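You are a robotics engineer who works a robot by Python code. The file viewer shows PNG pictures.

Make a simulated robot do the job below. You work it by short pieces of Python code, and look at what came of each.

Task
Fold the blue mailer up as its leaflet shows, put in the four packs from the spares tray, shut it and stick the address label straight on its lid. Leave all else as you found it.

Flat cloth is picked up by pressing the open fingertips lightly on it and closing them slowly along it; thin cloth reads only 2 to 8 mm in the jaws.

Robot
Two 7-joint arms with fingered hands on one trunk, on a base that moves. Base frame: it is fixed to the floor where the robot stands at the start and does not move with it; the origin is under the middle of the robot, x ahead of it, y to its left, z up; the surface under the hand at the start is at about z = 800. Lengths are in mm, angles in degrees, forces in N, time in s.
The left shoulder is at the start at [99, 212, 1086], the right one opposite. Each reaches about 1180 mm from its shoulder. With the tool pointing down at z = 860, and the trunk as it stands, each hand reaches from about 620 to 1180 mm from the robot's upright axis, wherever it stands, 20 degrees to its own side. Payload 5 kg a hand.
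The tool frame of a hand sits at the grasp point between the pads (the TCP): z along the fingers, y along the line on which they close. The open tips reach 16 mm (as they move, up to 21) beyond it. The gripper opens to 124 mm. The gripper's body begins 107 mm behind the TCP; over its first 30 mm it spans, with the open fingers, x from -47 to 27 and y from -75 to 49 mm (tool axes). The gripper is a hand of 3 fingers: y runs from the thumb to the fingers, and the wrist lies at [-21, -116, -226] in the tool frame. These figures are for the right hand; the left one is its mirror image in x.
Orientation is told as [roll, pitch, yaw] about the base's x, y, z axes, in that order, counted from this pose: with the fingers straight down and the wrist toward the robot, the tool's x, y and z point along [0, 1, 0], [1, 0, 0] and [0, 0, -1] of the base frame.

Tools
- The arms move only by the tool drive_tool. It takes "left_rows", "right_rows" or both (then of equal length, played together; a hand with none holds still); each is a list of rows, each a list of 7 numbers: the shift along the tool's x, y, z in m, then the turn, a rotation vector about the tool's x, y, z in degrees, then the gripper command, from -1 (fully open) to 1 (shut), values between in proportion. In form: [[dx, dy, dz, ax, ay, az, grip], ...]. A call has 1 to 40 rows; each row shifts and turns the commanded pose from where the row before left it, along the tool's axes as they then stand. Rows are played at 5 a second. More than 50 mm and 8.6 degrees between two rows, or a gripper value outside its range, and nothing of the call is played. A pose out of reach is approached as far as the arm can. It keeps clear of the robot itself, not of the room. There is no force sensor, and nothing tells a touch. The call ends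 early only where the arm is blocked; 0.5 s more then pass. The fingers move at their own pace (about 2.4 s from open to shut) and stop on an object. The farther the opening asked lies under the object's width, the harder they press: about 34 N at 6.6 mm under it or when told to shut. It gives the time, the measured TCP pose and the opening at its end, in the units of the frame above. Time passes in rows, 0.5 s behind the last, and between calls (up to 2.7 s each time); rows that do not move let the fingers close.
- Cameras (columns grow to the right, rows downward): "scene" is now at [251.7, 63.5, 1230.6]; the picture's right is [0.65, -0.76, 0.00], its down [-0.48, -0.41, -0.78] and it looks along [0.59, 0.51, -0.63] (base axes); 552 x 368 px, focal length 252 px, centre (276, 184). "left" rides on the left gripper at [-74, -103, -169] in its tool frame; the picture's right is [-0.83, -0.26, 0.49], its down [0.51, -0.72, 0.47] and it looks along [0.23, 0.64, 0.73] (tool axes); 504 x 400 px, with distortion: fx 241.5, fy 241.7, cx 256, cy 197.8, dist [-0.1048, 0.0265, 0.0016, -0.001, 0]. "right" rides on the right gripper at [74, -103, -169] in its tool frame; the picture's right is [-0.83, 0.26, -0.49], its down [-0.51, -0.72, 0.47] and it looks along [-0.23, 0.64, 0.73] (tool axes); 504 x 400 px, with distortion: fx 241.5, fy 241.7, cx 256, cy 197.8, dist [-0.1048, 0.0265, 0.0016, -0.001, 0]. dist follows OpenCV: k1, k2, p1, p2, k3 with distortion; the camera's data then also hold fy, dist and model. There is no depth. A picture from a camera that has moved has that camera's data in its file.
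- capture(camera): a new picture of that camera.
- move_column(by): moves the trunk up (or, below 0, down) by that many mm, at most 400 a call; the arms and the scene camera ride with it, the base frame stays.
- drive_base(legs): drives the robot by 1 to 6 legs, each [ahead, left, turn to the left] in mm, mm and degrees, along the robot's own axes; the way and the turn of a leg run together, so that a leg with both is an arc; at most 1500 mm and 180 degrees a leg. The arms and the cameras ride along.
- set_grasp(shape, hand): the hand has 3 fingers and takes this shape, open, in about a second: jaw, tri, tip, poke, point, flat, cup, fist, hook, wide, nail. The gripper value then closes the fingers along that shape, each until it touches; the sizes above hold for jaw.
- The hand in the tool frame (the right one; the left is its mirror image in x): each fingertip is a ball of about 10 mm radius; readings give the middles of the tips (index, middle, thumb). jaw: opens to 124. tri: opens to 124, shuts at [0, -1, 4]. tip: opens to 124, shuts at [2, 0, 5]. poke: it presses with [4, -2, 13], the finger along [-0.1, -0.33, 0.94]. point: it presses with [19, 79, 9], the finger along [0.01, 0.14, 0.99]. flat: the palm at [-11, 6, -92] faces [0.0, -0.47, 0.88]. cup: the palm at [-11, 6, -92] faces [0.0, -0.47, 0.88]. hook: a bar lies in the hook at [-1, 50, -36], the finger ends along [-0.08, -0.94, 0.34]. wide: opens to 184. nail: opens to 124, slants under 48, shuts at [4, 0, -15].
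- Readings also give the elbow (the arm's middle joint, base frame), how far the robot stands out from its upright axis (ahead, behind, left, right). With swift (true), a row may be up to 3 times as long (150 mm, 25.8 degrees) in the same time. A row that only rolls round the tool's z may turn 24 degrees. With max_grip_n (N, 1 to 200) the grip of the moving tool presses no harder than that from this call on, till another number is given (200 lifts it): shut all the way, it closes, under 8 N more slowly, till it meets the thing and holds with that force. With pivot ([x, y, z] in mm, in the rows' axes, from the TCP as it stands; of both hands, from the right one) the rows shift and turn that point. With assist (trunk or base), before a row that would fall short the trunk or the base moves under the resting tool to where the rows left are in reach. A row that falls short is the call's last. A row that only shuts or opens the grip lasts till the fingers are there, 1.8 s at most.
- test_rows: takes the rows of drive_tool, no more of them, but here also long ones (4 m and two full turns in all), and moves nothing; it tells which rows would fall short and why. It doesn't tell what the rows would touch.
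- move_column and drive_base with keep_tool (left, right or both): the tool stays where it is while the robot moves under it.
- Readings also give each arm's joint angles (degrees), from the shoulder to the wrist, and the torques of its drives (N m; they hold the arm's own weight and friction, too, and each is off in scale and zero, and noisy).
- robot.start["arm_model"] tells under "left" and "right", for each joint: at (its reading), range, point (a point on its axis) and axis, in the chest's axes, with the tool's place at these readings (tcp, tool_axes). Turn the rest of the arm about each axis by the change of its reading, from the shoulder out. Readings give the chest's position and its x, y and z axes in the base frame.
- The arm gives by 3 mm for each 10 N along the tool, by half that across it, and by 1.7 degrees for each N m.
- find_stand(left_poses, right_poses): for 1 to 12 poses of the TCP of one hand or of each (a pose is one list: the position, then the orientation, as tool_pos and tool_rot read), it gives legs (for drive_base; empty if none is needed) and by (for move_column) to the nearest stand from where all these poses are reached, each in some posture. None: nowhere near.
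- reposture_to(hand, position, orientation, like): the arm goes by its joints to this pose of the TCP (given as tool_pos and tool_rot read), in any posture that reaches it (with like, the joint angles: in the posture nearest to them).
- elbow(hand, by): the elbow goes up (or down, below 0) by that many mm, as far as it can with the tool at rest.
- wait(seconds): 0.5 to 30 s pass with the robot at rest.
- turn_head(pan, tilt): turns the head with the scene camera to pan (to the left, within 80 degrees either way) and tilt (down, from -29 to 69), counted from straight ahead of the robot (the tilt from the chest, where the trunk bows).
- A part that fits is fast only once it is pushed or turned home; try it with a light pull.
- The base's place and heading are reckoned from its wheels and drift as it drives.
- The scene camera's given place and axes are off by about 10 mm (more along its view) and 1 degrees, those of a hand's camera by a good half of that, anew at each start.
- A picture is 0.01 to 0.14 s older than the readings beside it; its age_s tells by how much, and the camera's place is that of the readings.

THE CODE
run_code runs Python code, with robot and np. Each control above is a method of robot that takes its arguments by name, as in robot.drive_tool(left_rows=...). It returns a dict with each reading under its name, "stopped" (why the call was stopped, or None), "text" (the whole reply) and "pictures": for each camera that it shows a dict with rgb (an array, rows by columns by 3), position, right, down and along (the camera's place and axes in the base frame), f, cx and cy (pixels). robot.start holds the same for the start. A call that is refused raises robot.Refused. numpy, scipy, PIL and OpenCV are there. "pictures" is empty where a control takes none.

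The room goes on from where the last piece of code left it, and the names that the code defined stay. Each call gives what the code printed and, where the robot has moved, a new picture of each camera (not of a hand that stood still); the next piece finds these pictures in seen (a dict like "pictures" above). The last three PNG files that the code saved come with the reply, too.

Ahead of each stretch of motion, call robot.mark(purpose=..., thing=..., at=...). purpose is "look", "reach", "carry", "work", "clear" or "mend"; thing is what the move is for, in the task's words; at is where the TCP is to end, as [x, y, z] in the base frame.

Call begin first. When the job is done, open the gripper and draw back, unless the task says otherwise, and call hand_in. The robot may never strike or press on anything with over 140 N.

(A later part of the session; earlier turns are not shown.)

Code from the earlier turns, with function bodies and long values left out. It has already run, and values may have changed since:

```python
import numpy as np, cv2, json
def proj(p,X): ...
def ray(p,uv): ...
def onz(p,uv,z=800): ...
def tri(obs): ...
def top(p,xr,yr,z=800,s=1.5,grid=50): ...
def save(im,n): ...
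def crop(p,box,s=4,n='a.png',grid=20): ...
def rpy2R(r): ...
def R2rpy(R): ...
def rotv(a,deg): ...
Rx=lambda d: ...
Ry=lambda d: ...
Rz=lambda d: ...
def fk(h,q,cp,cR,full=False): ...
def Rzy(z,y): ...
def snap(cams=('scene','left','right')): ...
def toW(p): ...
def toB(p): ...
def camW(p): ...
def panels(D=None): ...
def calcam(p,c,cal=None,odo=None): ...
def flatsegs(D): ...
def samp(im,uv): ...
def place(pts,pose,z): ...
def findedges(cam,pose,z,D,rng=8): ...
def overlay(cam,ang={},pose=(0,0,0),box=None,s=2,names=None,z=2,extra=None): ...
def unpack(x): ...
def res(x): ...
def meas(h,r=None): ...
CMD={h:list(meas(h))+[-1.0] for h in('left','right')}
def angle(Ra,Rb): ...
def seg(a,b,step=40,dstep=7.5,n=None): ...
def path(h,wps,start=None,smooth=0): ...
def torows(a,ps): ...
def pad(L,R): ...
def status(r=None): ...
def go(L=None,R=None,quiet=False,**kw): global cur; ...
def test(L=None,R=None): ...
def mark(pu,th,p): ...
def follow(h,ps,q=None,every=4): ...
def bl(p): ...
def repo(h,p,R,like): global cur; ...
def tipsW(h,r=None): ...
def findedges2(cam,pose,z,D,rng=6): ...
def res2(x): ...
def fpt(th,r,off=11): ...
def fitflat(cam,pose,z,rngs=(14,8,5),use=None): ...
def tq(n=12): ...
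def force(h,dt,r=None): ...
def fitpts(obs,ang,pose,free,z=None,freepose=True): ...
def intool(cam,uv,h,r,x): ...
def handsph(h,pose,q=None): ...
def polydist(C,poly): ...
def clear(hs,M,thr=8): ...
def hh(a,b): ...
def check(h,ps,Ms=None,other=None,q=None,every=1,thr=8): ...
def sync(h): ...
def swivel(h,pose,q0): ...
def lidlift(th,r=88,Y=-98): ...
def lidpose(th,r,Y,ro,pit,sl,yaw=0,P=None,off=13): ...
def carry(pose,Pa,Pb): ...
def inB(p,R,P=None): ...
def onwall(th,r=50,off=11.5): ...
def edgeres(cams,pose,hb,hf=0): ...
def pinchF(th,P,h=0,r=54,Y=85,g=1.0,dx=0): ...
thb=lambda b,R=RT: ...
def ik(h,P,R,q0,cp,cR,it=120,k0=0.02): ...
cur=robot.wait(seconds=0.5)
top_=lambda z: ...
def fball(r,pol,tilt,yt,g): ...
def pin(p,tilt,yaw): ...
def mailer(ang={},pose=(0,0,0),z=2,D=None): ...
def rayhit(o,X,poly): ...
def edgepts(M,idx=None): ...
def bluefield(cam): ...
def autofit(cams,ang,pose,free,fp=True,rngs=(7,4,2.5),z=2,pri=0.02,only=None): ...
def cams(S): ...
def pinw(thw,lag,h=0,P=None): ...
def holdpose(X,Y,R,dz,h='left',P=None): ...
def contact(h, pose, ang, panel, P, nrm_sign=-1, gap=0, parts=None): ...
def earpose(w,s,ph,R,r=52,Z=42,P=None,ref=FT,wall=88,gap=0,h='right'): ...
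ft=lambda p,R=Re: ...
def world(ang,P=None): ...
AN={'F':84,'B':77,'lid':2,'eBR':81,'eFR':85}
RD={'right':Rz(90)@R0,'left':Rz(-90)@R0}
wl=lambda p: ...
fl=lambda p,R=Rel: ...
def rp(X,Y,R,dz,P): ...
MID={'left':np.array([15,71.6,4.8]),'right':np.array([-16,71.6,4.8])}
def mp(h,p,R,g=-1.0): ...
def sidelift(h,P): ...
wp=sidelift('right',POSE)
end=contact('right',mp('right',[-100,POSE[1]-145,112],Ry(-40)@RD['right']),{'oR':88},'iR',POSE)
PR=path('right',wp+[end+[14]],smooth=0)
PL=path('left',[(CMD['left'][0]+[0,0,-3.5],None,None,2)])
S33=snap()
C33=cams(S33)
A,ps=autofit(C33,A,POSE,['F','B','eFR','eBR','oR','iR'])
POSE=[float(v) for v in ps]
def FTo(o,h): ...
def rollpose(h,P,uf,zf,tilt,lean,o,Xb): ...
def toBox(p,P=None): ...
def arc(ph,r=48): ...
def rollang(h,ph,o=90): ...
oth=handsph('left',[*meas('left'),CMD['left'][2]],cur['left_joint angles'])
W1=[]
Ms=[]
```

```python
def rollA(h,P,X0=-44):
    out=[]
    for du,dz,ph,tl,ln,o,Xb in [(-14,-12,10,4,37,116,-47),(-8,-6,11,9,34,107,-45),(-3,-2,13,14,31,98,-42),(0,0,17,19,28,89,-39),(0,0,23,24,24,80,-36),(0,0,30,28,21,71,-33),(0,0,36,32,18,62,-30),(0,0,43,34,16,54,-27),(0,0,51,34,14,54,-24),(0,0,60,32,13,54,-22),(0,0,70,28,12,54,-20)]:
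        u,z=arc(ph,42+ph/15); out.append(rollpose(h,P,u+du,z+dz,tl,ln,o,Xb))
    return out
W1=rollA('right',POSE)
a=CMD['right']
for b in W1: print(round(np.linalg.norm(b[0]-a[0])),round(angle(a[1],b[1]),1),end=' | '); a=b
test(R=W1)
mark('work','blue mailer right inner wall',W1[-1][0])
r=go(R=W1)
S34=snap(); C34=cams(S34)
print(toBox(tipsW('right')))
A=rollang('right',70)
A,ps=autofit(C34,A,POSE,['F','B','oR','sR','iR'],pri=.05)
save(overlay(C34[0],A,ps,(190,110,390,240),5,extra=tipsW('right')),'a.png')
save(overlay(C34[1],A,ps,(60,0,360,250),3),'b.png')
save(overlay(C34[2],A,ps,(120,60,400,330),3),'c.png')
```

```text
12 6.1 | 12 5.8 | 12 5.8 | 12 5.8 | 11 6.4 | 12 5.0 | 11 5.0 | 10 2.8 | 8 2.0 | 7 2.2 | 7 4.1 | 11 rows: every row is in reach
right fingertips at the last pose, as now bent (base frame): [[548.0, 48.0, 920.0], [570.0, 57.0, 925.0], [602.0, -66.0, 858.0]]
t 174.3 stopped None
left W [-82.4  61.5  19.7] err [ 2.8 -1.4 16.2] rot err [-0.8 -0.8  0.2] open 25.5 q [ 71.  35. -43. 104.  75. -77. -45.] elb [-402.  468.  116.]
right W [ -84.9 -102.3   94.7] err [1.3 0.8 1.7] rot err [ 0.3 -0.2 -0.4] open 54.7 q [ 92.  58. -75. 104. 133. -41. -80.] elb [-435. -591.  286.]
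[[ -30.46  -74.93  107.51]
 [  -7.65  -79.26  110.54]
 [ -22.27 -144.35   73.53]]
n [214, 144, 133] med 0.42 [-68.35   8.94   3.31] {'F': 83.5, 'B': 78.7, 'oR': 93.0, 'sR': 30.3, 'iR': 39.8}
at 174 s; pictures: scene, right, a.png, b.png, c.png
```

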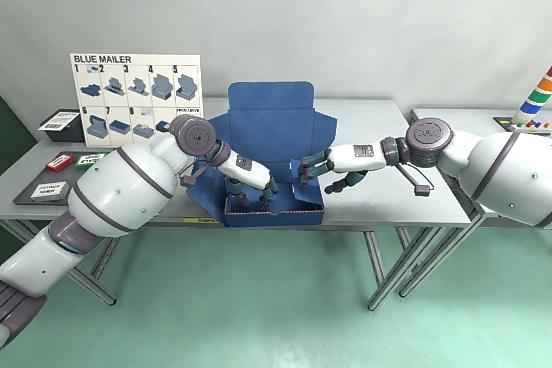

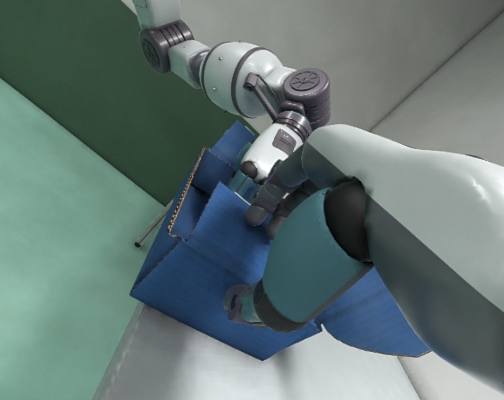

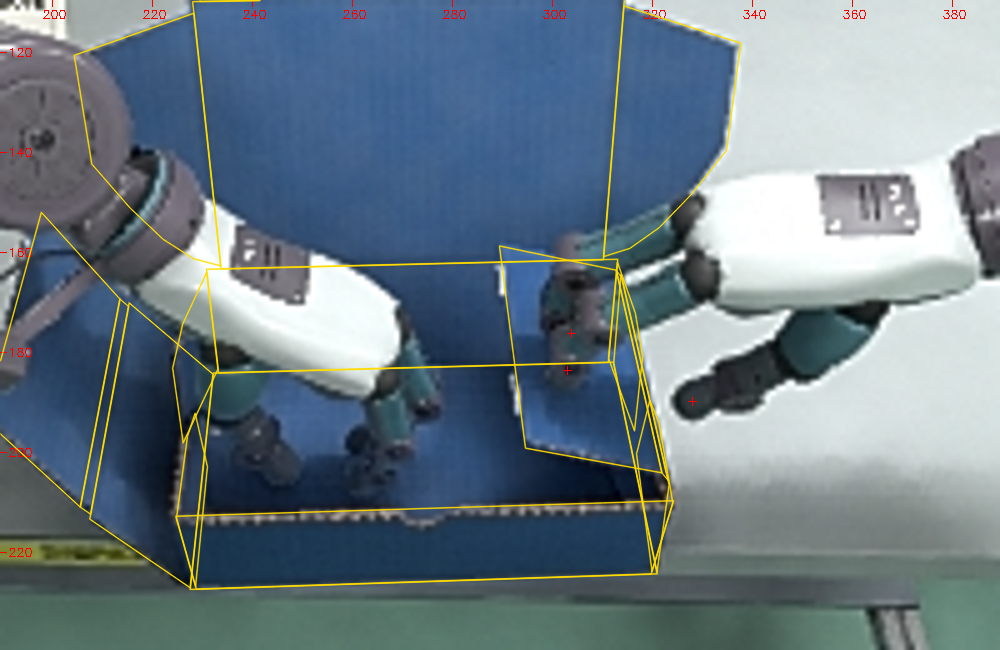

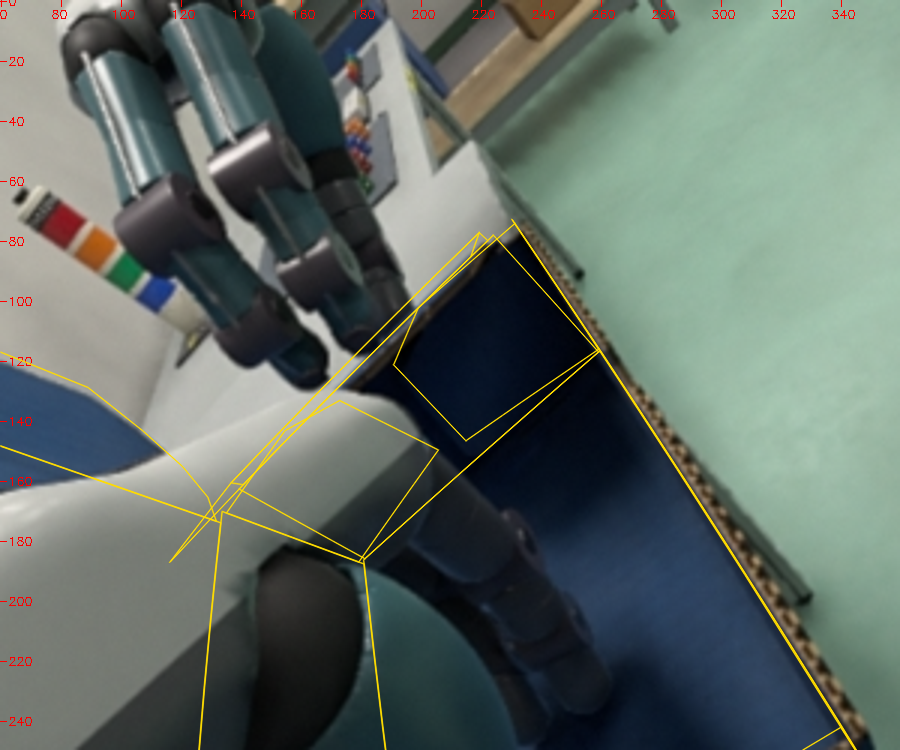

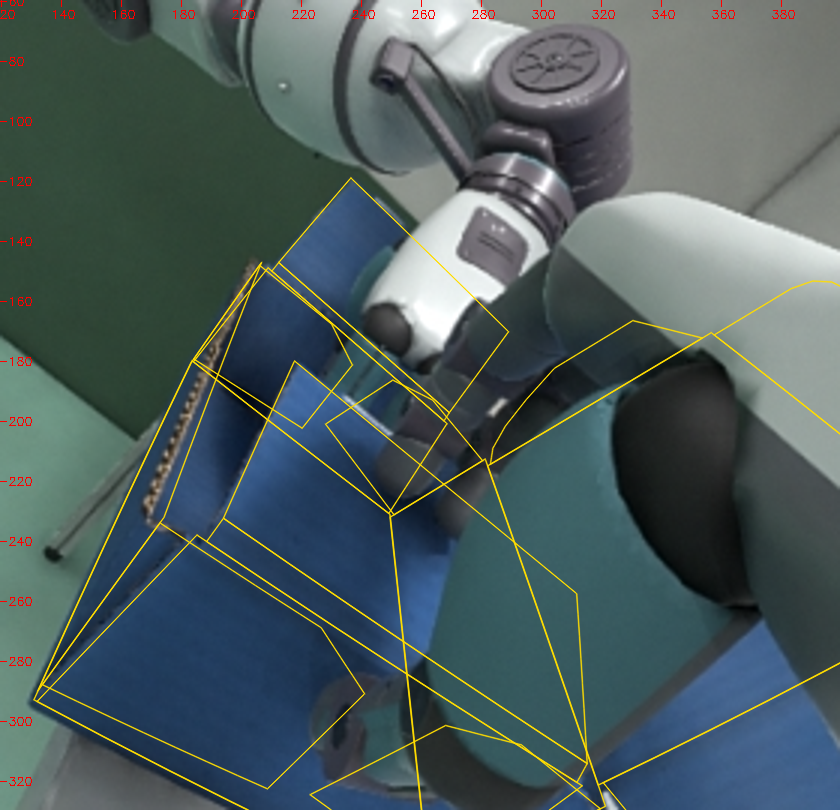

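```python
POSE=[float(v) for v in ps]
def rollB(h,P,Xb=-18):
    return [rollpose(h,P,u,z,tl,ln,o,Xb) for u,z,tl,ln,o in [(50,100,24,11,54),(53,91,20,10,54),(55,80,17,9,54),(55,69,14,8,49),(52,58,11,7,44),(47,48,8,6,38),(42,41,6,5,32),(36,36,4,5,26),(30,33,2,5,21),(24,31,1,5,15),(19,30,0,5,10)]]
W2=rollB('right',POSE)
oth=handsph('left',[*meas('left'),CMD['left'][2]],cur['left_joint angles'])
Ms=[world(rollang('right',ph)) for ph in (80,90,102,114,126,138,148,157,165,173,180)]
check('right',W2,Ms,oth)
test(R=W2)
```

```text
0 [ 80.  53. -58. 104. 116. -51. -68.]  40 eFR/thb:7 oR/thb:6 sR/thb:7 iR/idx:-3 iR/mid:2 | hands mid/mid:60
1 [ 80.  52. -57. 104. 110. -54. -63.]  40 eFR/thb:6 oR/thb:5 sR/thb:7 iR/idx:-3 iR/mid:2 | hands mid/mid:53
2 [ 81.  51. -57. 104. 107. -56. -60.]  40 eFR/thb:5 oR/thb:4 iR/idx:-3 iR/mid:1 | hands mid/mid:47
3 [ 82.  50. -59. 104. 103. -58. -58.]  40 eFR/thb:1 oR/thb:0 iR/idx:-2 iR/mid:1 | hands mid/mid:43
4 [ 83.  49. -59. 103. 101. -60. -56.]  41 eFR/thb:0 oR/thb:-1 iR/idx:-2 iR/mid:0 | hands mid/mid:42
5 [ 84.  48. -60. 103.  98. -62. -54.]  41 eFR/thb:-0 oR/thb:-1 iR/idx:-2 iR/mid:-0 | hands mid/mid:42
6 [ 84.  47. -61. 102.  97. -64. -53.]  42 eFR/thb:-1 oR/thb:-2 iR/idx:-1 iR/mid:-0 | hands mid/mid:41
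7 [ 84.  47. -61. 102.  95. -65. -52.]  42 eFR/thb:-1 oR/thb:-2 iR/idx:-1 iR/mid:0 | hands mid/mid:43
8 [ 85.  46. -61. 102.  93. -67. -50.]  42 eFR/thb:0 oR/thb:-1 iR/idx:-1 iR/mid:0 | hands mid/mid:45
9 [ 85.  46. -61. 102.  92. -67. -50.]  42 eFR/thb:1 oR/thb:-1 iR/idx:-0 iR/mid:0 | hands mid/mid:48
10 [ 85.  46. -61. 102.  91. -68. -50.]  42 eFR/idx:6 eFR/mid:7 eFR/thb:1 oR/idx:7 oR/mid:8 oR/thb:-1 iR/idx:0 iR/mid:1 iR/thb:6 | hands mid/mid:51
11 rows: every row is in reach
right fingertips at the last pose, as now bent (base frame): [[561.0, 18.0, 829.0], [584.0, 25.0, 831.0], [598.0, -50.0, 832.0]]
at 174 s; pictures: scene
```

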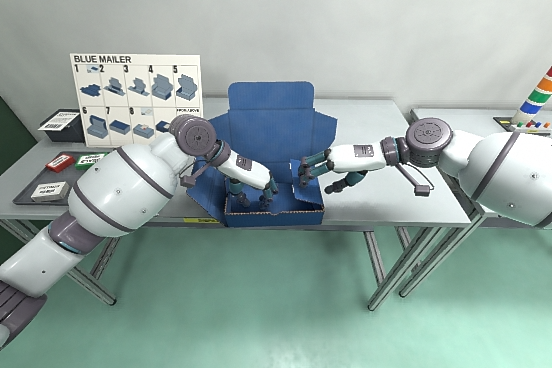

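```python
mark('work','blue mailer right inner wall',W2[-1][0])
W2b=W2+[[W2[-1][0],W2[-1][1],1.0]]
r=go(R=W2b)
S35=snap(); C35=cams(S35)
print(toBox(tipsW('right')))
A=rollang('right',180)
A,ps=autofit(C35,A,POSE,['F','B','oR'],pri=.05)
save(overlay(C35[0],A,ps,(200,130,360,240),6,extra=tipsW('right')),'a.png')
crop(C35[1],(120,20,320,200),5,'b.png')
crop(C35[2],(120,100,380,340),4,'c.png')
```

```text
t 181.7 stopped None
left W [-83.9  62.   19.2] err [ 1.3 -0.9 15.7] rot err [-0.4 -1.1  0.5] open 23.6 q [ 71.  35. -43. 104.  75. -78. -44.] elb [-402.  464.  116.]
right W [-83.2 -99.5  64.7] err [ 0.2 11.6 30.2] rot err [ 5.  -0.8  0.2] open 56.5 q [107.  51. -89. 103. 110. -50. -56.] elb [-370. -558.  335.]
[[ -28.59  -64.88   63.13]
 [  -5.67  -66.5    66.95]
 [ -20.76 -137.93   58.67]]
n [197, 138, 125] med 0.64 [-69.24   9.98   3.18] {'F': 83.2, 'B': 79.4, 'oR': 88.7}
at 182 s; pictures: scene, right, left, a.png, b.png, c.png
```

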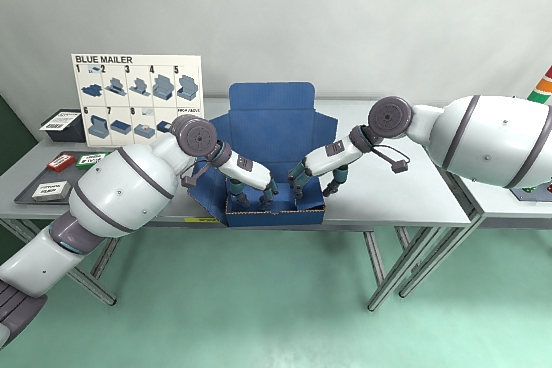

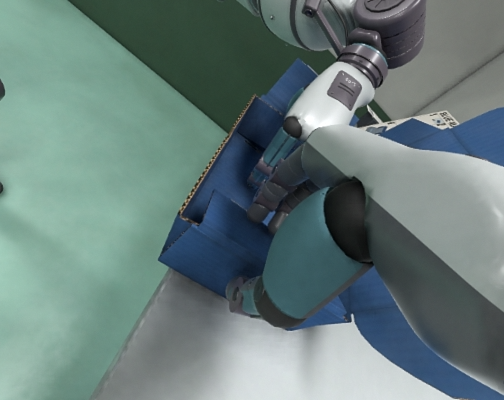

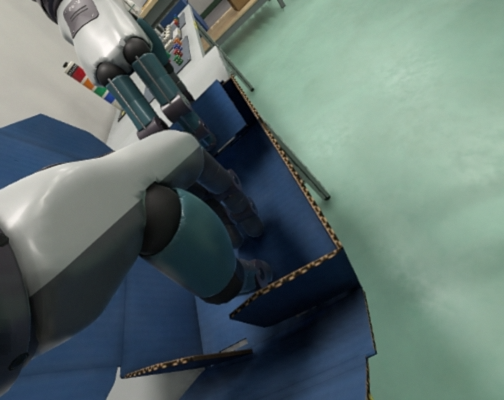

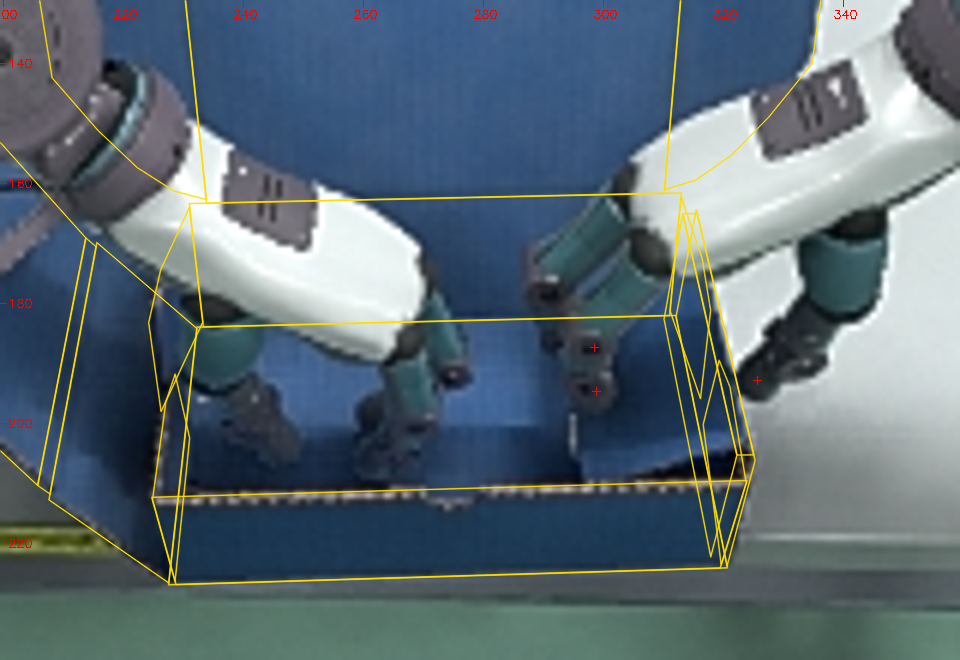

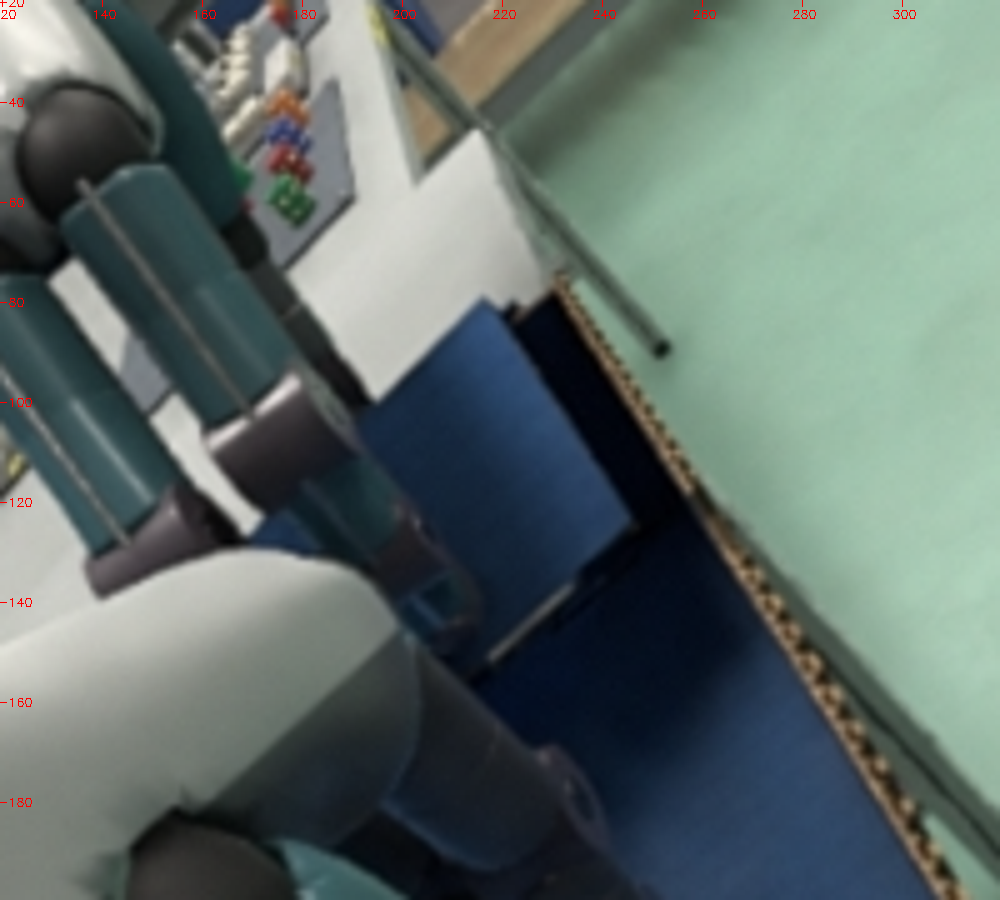

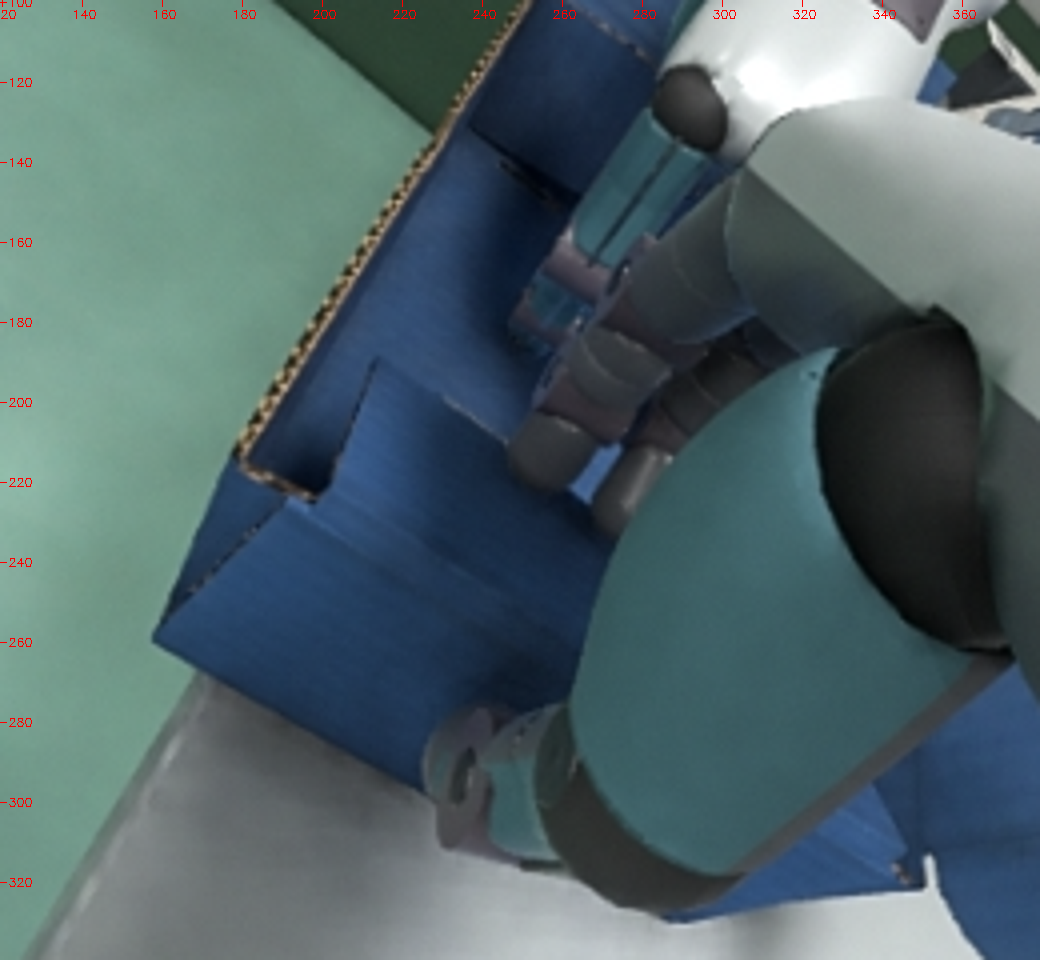

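```python
print(r['text'])
def bright(cam,g=.45,k=1.0):
    c=dict(cam); c['rgb']=(np.clip((cam['rgb']/255.)*k,0,1)**g*255).astype(np.uint8); return c
A=rollang('right',118)
A,ps=autofit(C35,A,POSE,['F','B','oR','sR','iR'],pri=.03)
crop(bright(C35[1],.5,2.2),(190,55,290,175),8,'a.png')
crop(bright(C35[2],.6,1.5),(165,175,275,275),9,'b.png')
crop(bright(C35[2],.6,1.5),(290,280,380,345),10,'c.png')
```

```text
t: 181.7
left_tool_pos: [527.0, 147.7, 819.2]
left_tool_rot: [7.1, -0.4, -70.5]
left_opening: 23.6
left_shape: jaw
left_fingertips: [[-9.2, 22.3, 4.6], [15.7, 21.6, 3.8], [-0.9, -22.1, 3.8]]
left_joint angles: [70.8, 34.8, -43.0, 103.9, 74.7, -77.5, -44.1]
left_joint torques: [18.36, 12.51, 2.01, 1.89, -1.56, -3.67, -0.26]
left_elbow: [95.4, 424.6, 915.8]
right_tool_pos: [580.3, -4.8, 864.7]
right_tool_rot: [-6.1, -4.9, 112.6]
right_opening: 56.5
right_shape: jaw
right_fingertips: [[7.8, 42.3, 4.4], [-15.4, 40.9, 2.9], [0.2, -30.9, 3.4]]
right_joint angles: [107.4, 50.9, -89.4, 102.7, 110.3, -50.3, -55.8]
right_joint torques: [3.99, 15.73, -11.03, -5.68, -7.46, -6.41, -0.54]
right_elbow: [458.8, -531.9, 1134.9]
right joints allow a turn about the tool's z of: [190.0, -150.0]
trunk travel left (down, up): [-400.0, 163.0]
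robot x, y, heading: [-99.8, -129.3, 18.8]
stands out: [758.0, 275.0, 561.0, 640.0]
chest position: [-48.0, -114.0, 1215.6]
chest axes: [[0.8251, 0.2814, -0.49], [-0.3234, 0.9463, -0.001], [0.4633, 0.1593, 0.8717]]
head pan, tilt: [0.1, 45.0]
n [198, 156, 128] med 0.58 [-68.89  10.39   3.29] {'F': 83.0, 'B': 79.5, 'oR': 89.5, 'sR': 46.0, 'iR': 72.1}
at 182 s; pictures: a.png, b.png, c.png
```

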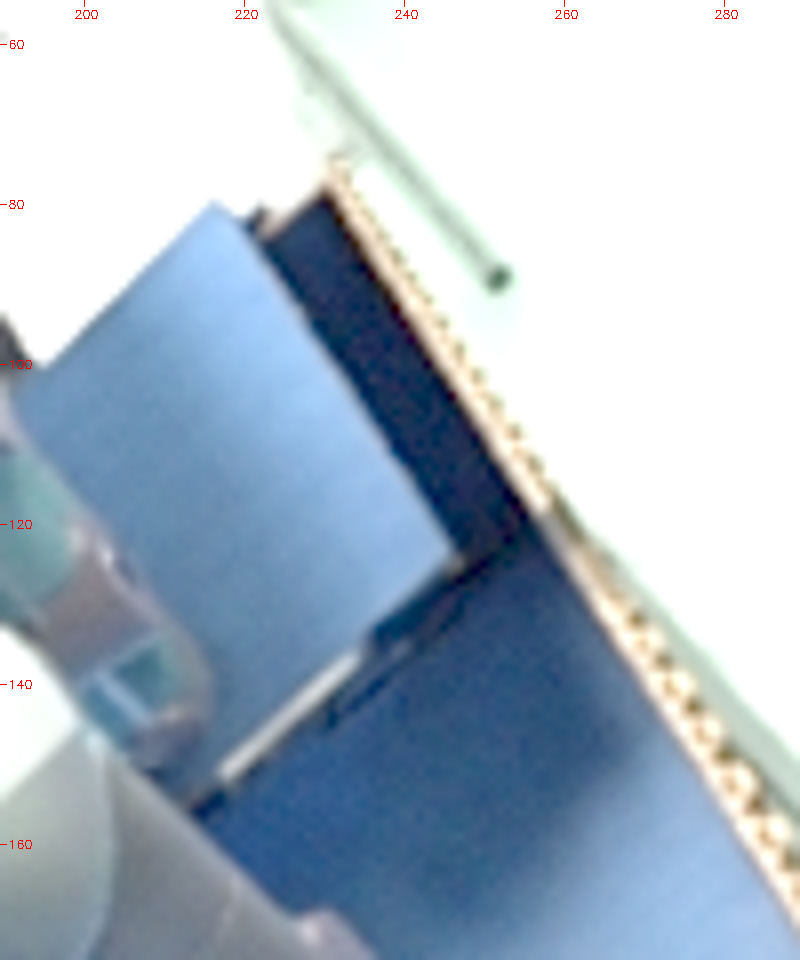

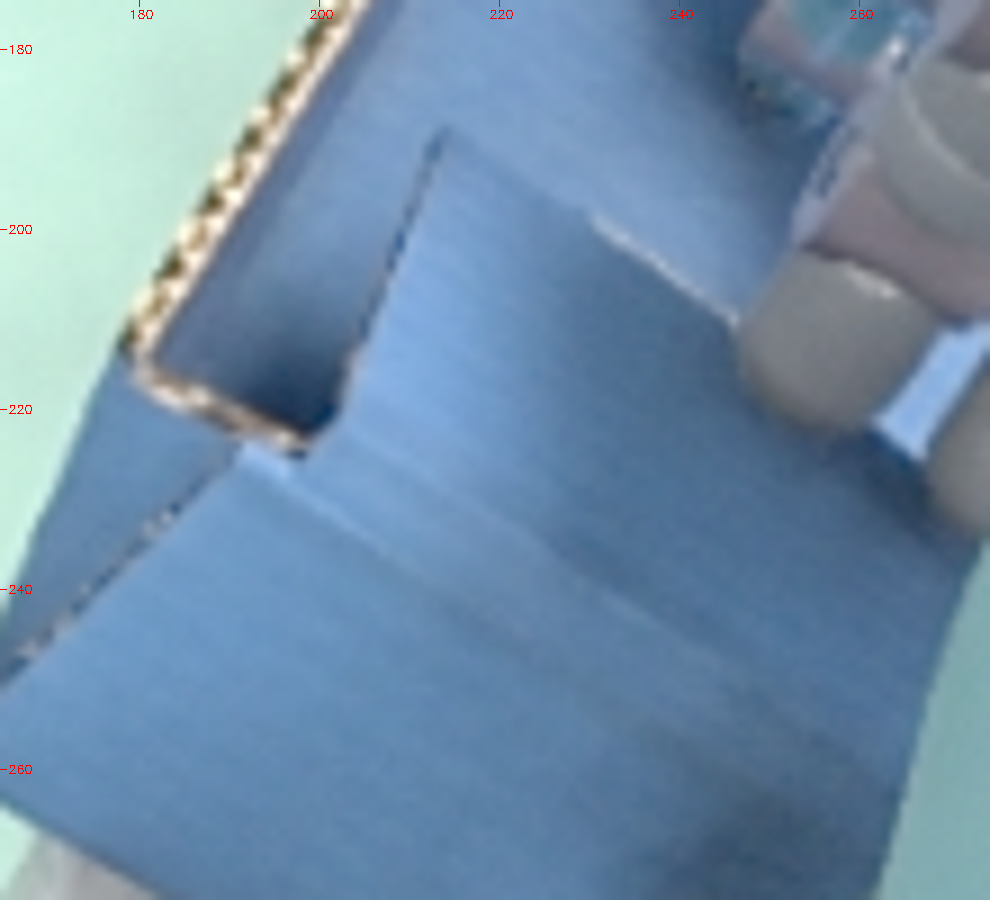

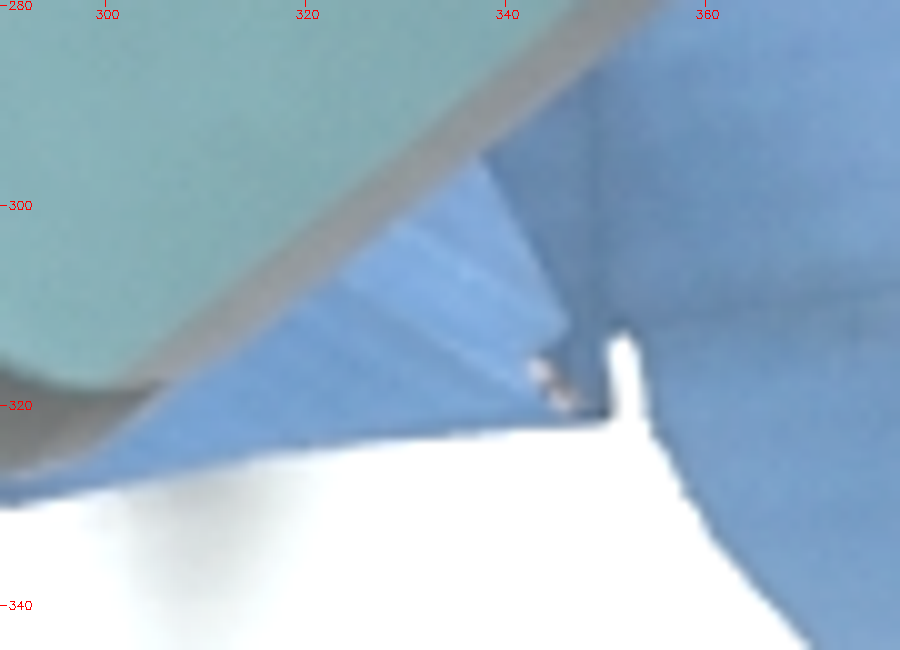

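```python
A.update(eFR=98,eBR=100)
save(overlay(bright(C35[2],.6,1.5),A,ps,(150,175,280,285),8,names=['F','eFR','oR','sR','iR']),'a.png')
save(overlay(bright(C35[1],.5,2.2),A,ps,(190,55,290,175),8,names=['F','eFR','oR','sR','iR','base']),'b.png')
crop(bright(C34[1],.45,3),(170,55,290,185),7,'c.png')
```

```text
at 182 s; pictures: a.png, b.png, c.png
```

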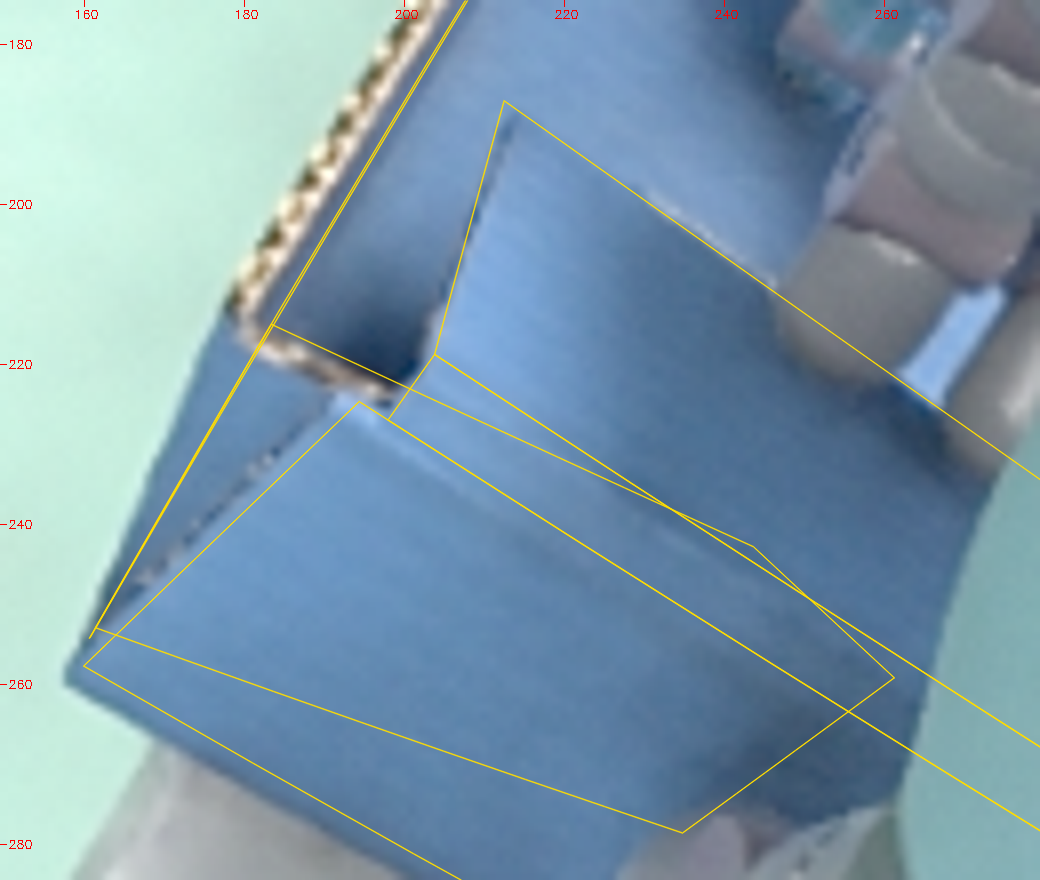

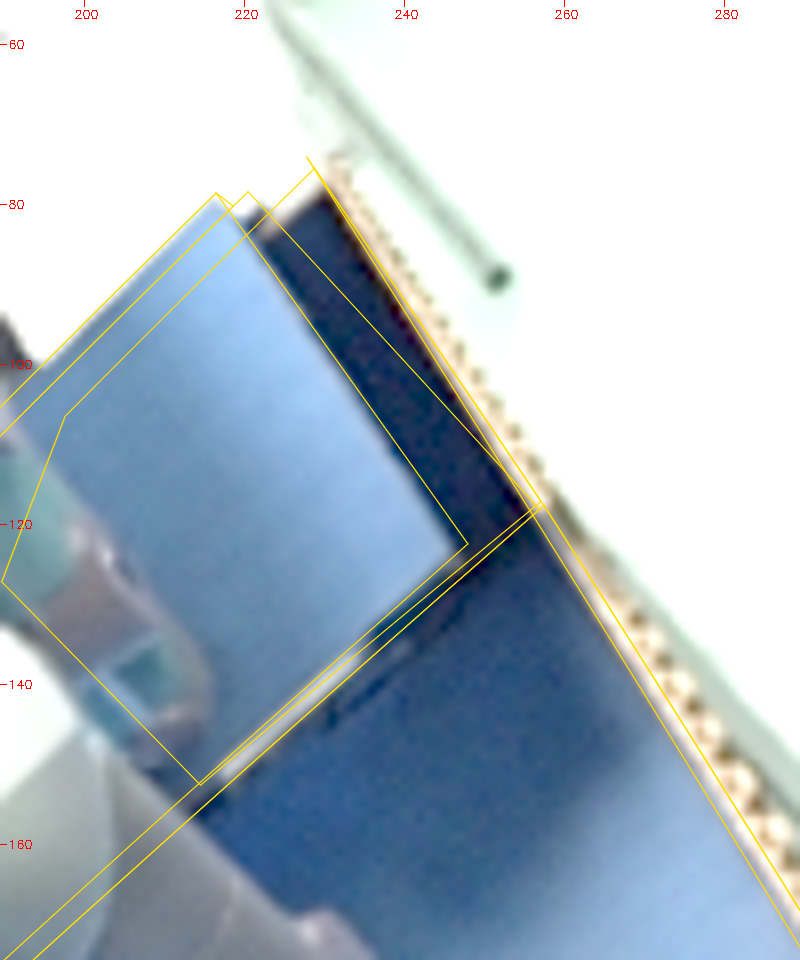

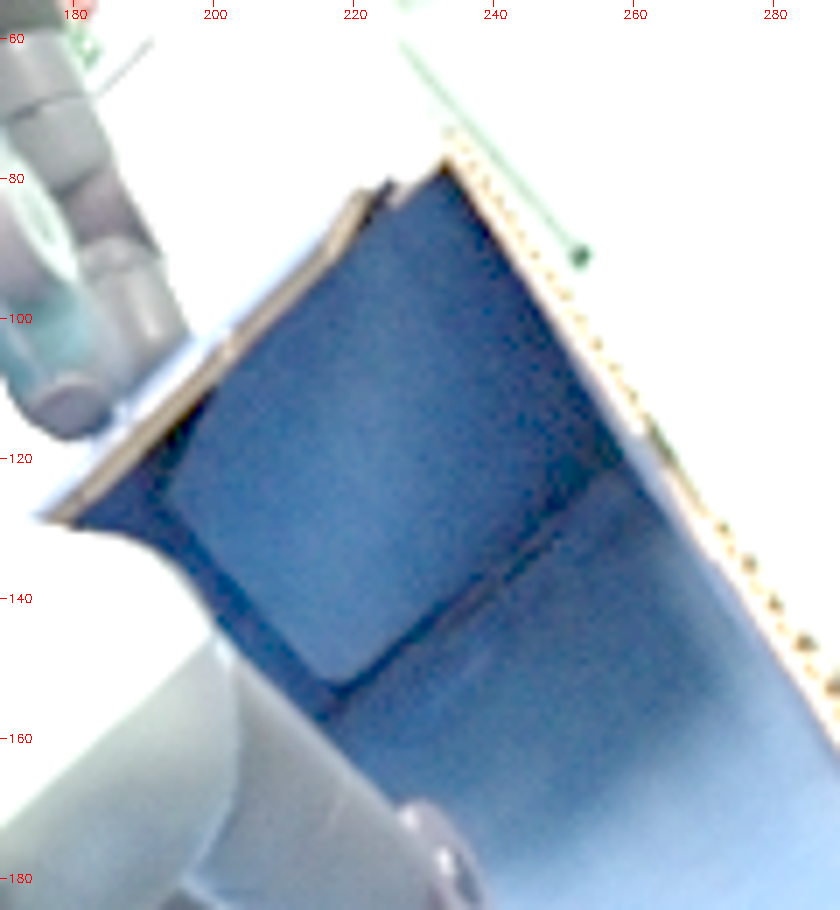

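```python
crop(bright(C33[0],.5,2),(295,145,340,225),12,'a.png')
crop(bright(C34[0],.5,2),(285,145,340,225),12,'b.png')
crop(bright(C33[1],.45,3),(130,55,290,185),7,'c.png')
```

```text
at 182 s; pictures: a.png, b.png, c.png
```

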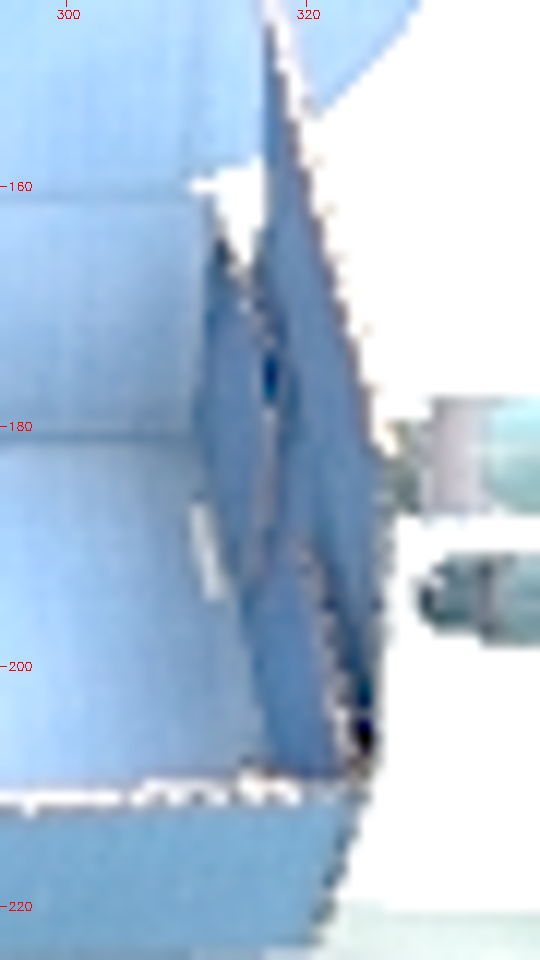

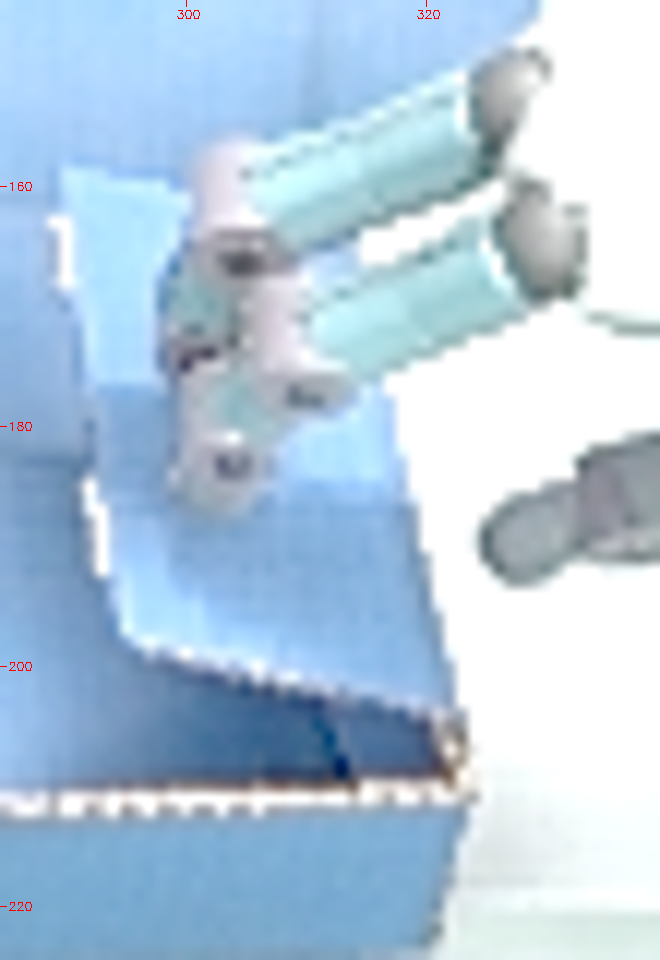

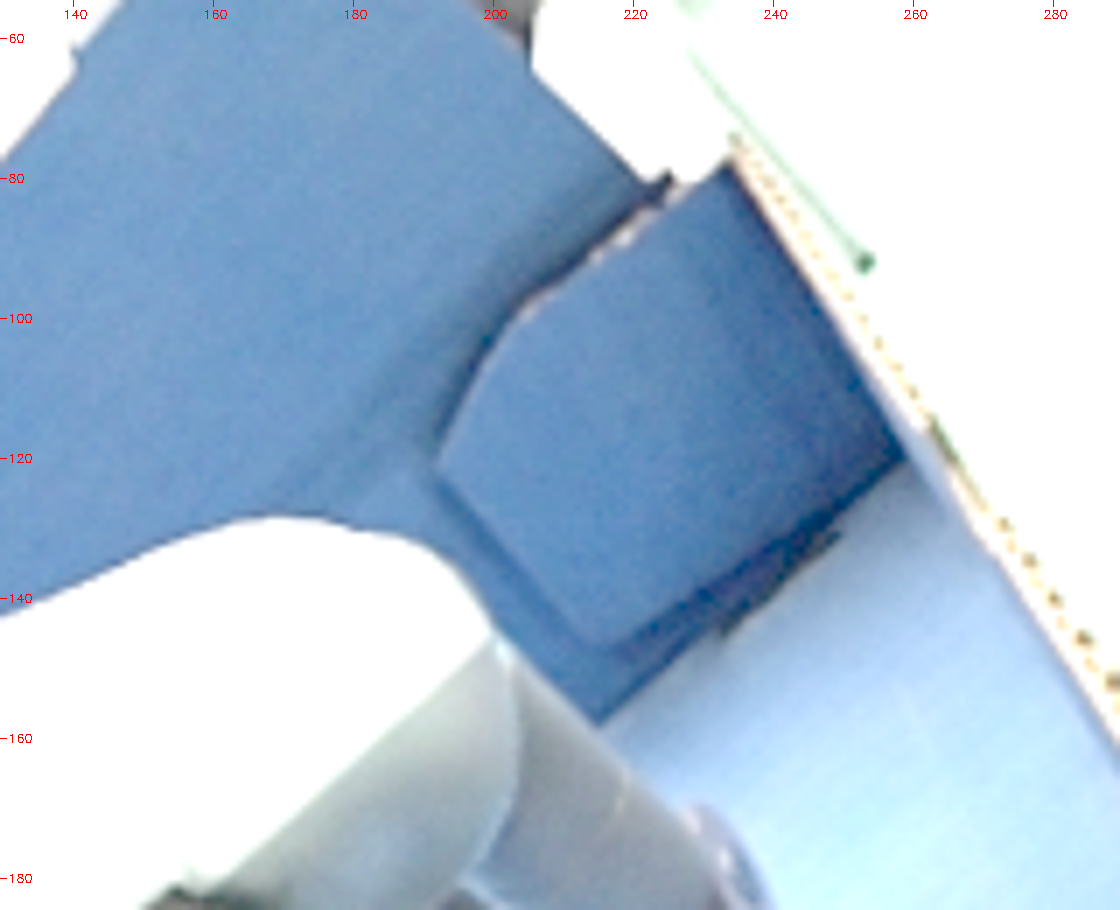

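```python
POSE=[float(v) for v in ps]
W3=[rollpose('right',POSE,u,z,tl,ln,o,-18) for u,z,tl,ln,o in [(36,46,5,5,58),(49,61,11,6,58),(53,74,15,7,58),(53,85,19,8,58)]]
mark('mend','blue mailer right inner wall',W3[-1][0])
r=go(R=W3)
S36=snap(); C36=cams(S36)
print(toBox(tipsW('right')),r['right_fingertips'],r['right_joint torques'])
A=rollang('right',100,85); A.update(sR=40,iR=60,eFR=88,eBR=88)
A,ps=autofit(C36,A,POSE,['F','B','oR','sR','iR'],pri=.03)
save(overlay(bright(C36[0],.6,1.5),A,ps,(270,140,350,235),9,extra=tipsW('right'),names=['F','B','oR','sR','iR']),'a.png')
crop(bright(C36[1],.45,2.6),(170,55,290,185),7,'b.png')
crop(bright(C36[2],.6,1.5),(130,150,380,350),4,'c.png')
```

```text
t 184.2 stopped None
left W [-83.3  59.8  19. ] err [ 1.9 -3.1 15.5] rot err [-0.7 -0.6  0. ] open 25.7 q [ 71.  35. -43. 104.  76. -78. -45.] elb [-402.  464.  116.]
right W [-85.5 -97.3  76.4] err [-0.7  1.3 -0.1] rot err [-0.2 -0.1 -0. ] open 56.8 q [ 99.  55. -82. 103. 123. -45. -69.] elb [-403. -583.  303.]
[[ -30.2   -69.31   82.83]
 [  -6.39  -68.85   86.14]
 [ -22.13 -142.89   59.42]] [[8.2, 37.3, 4.8], [-15.8, 38.8, 5.2], [0.0, -39.9, 4.4]] [34.38, 7.69, 18.62, 4.94, 0.85, 0.49, 0.4]
n [210, 162, 98] med 0.34 [-67.51   9.76   3.33] {'F': 82.9, 'B': 79.9, 'oR': 82.9, 'sR': 35.6, 'iR': 68.8}
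at 184 s; pictures: scene, right, a.png, b.png, c.png
```

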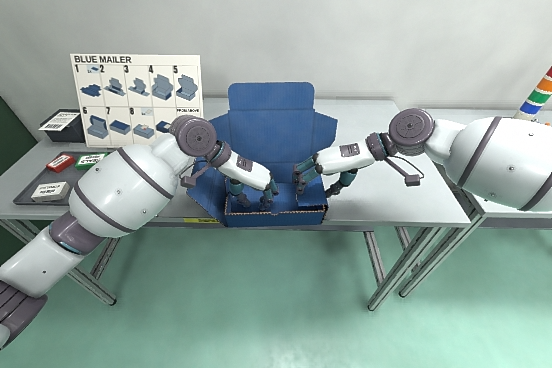

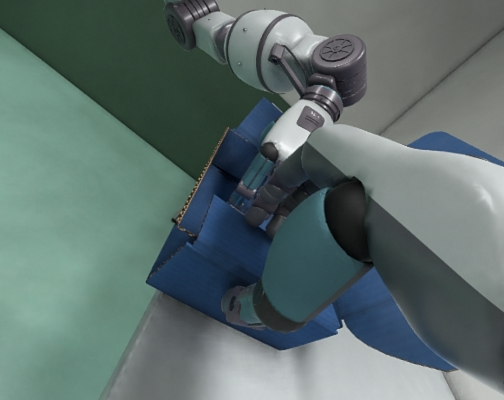

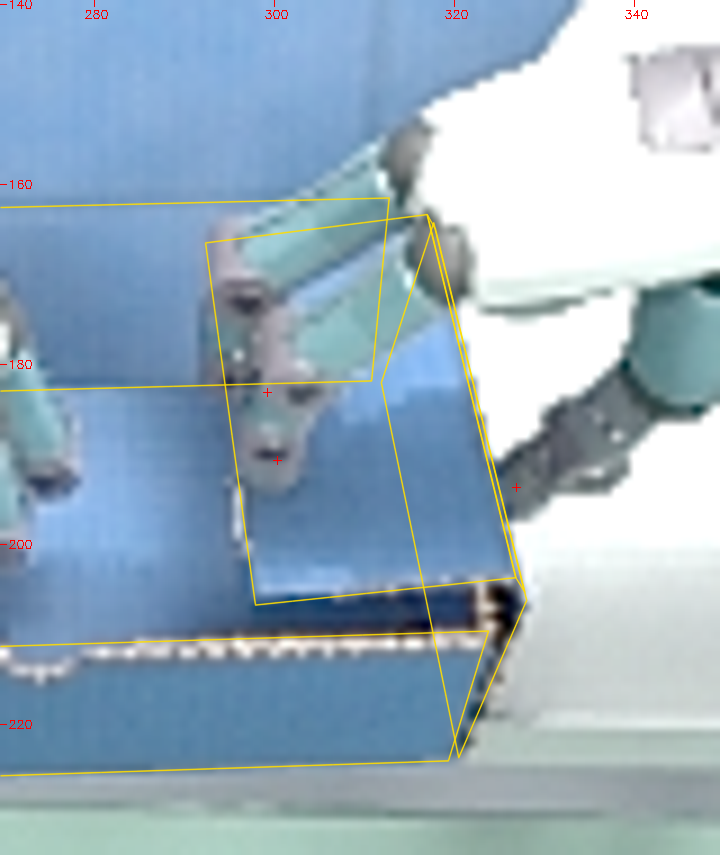

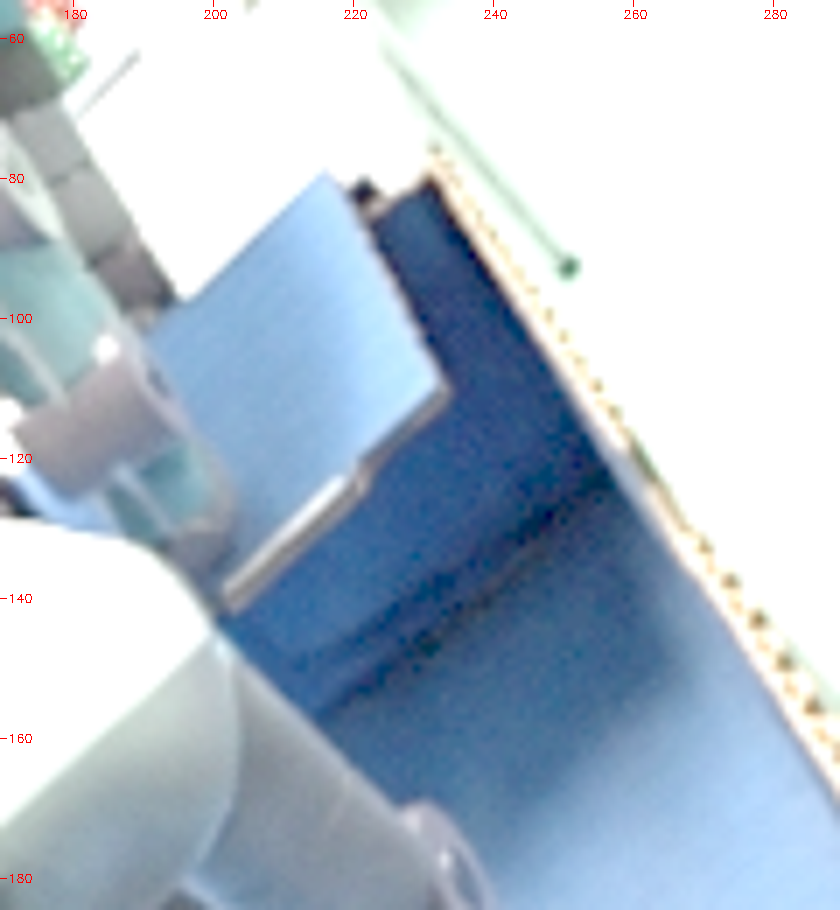

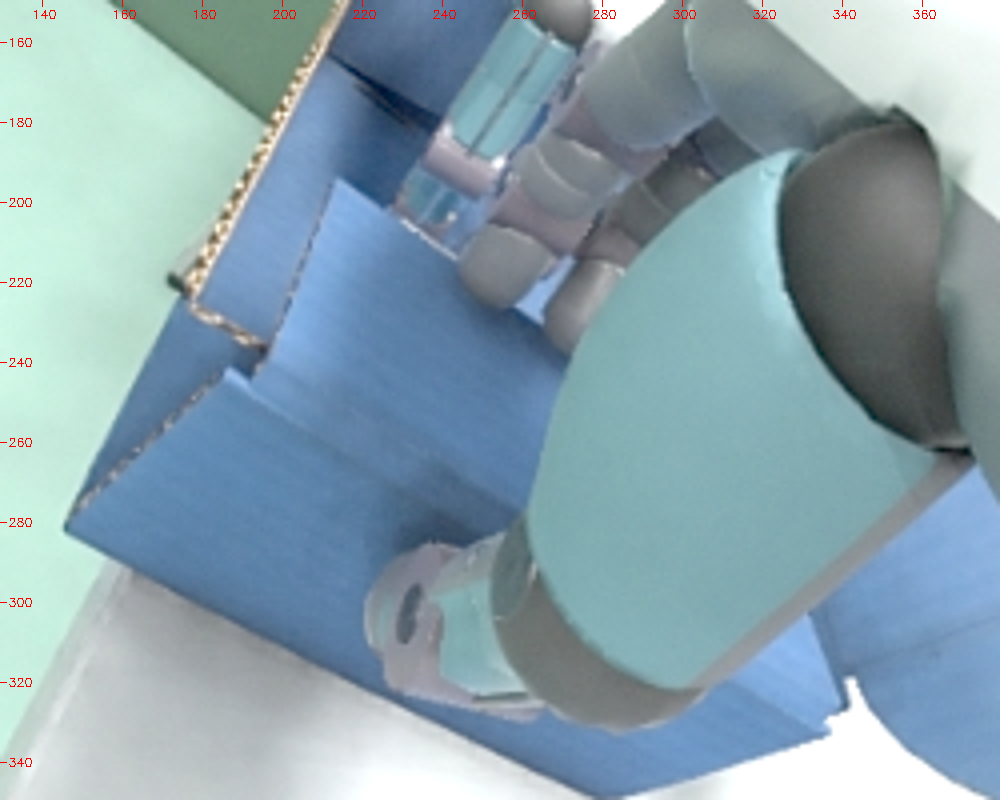

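```python
POSE=[float(v) for v in ps]; A36=dict(A)
ims=[]
for e in (84,90,96):
    A['eFR']=e
    ims.append(overlay(bright(C36[1],.45,2.6),A,ps,(195,70,265,165),6,names=['eFR']))
save(np.hstack(ims),'a.png')
ims=[]
for e in (84,90,96):
    A['eFR']=e
    ims.append(overlay(bright(C36[2],.6,1.5),A,ps,(165,205,235,275),6,names=['eFR']))
save(np.hstack(ims),'b.png')
print(POSE)
```

```text
[-67.50776219694475, 9.762699223597878, 3.3250053610521473]
at 184 s; pictures: a.png, b.png
```

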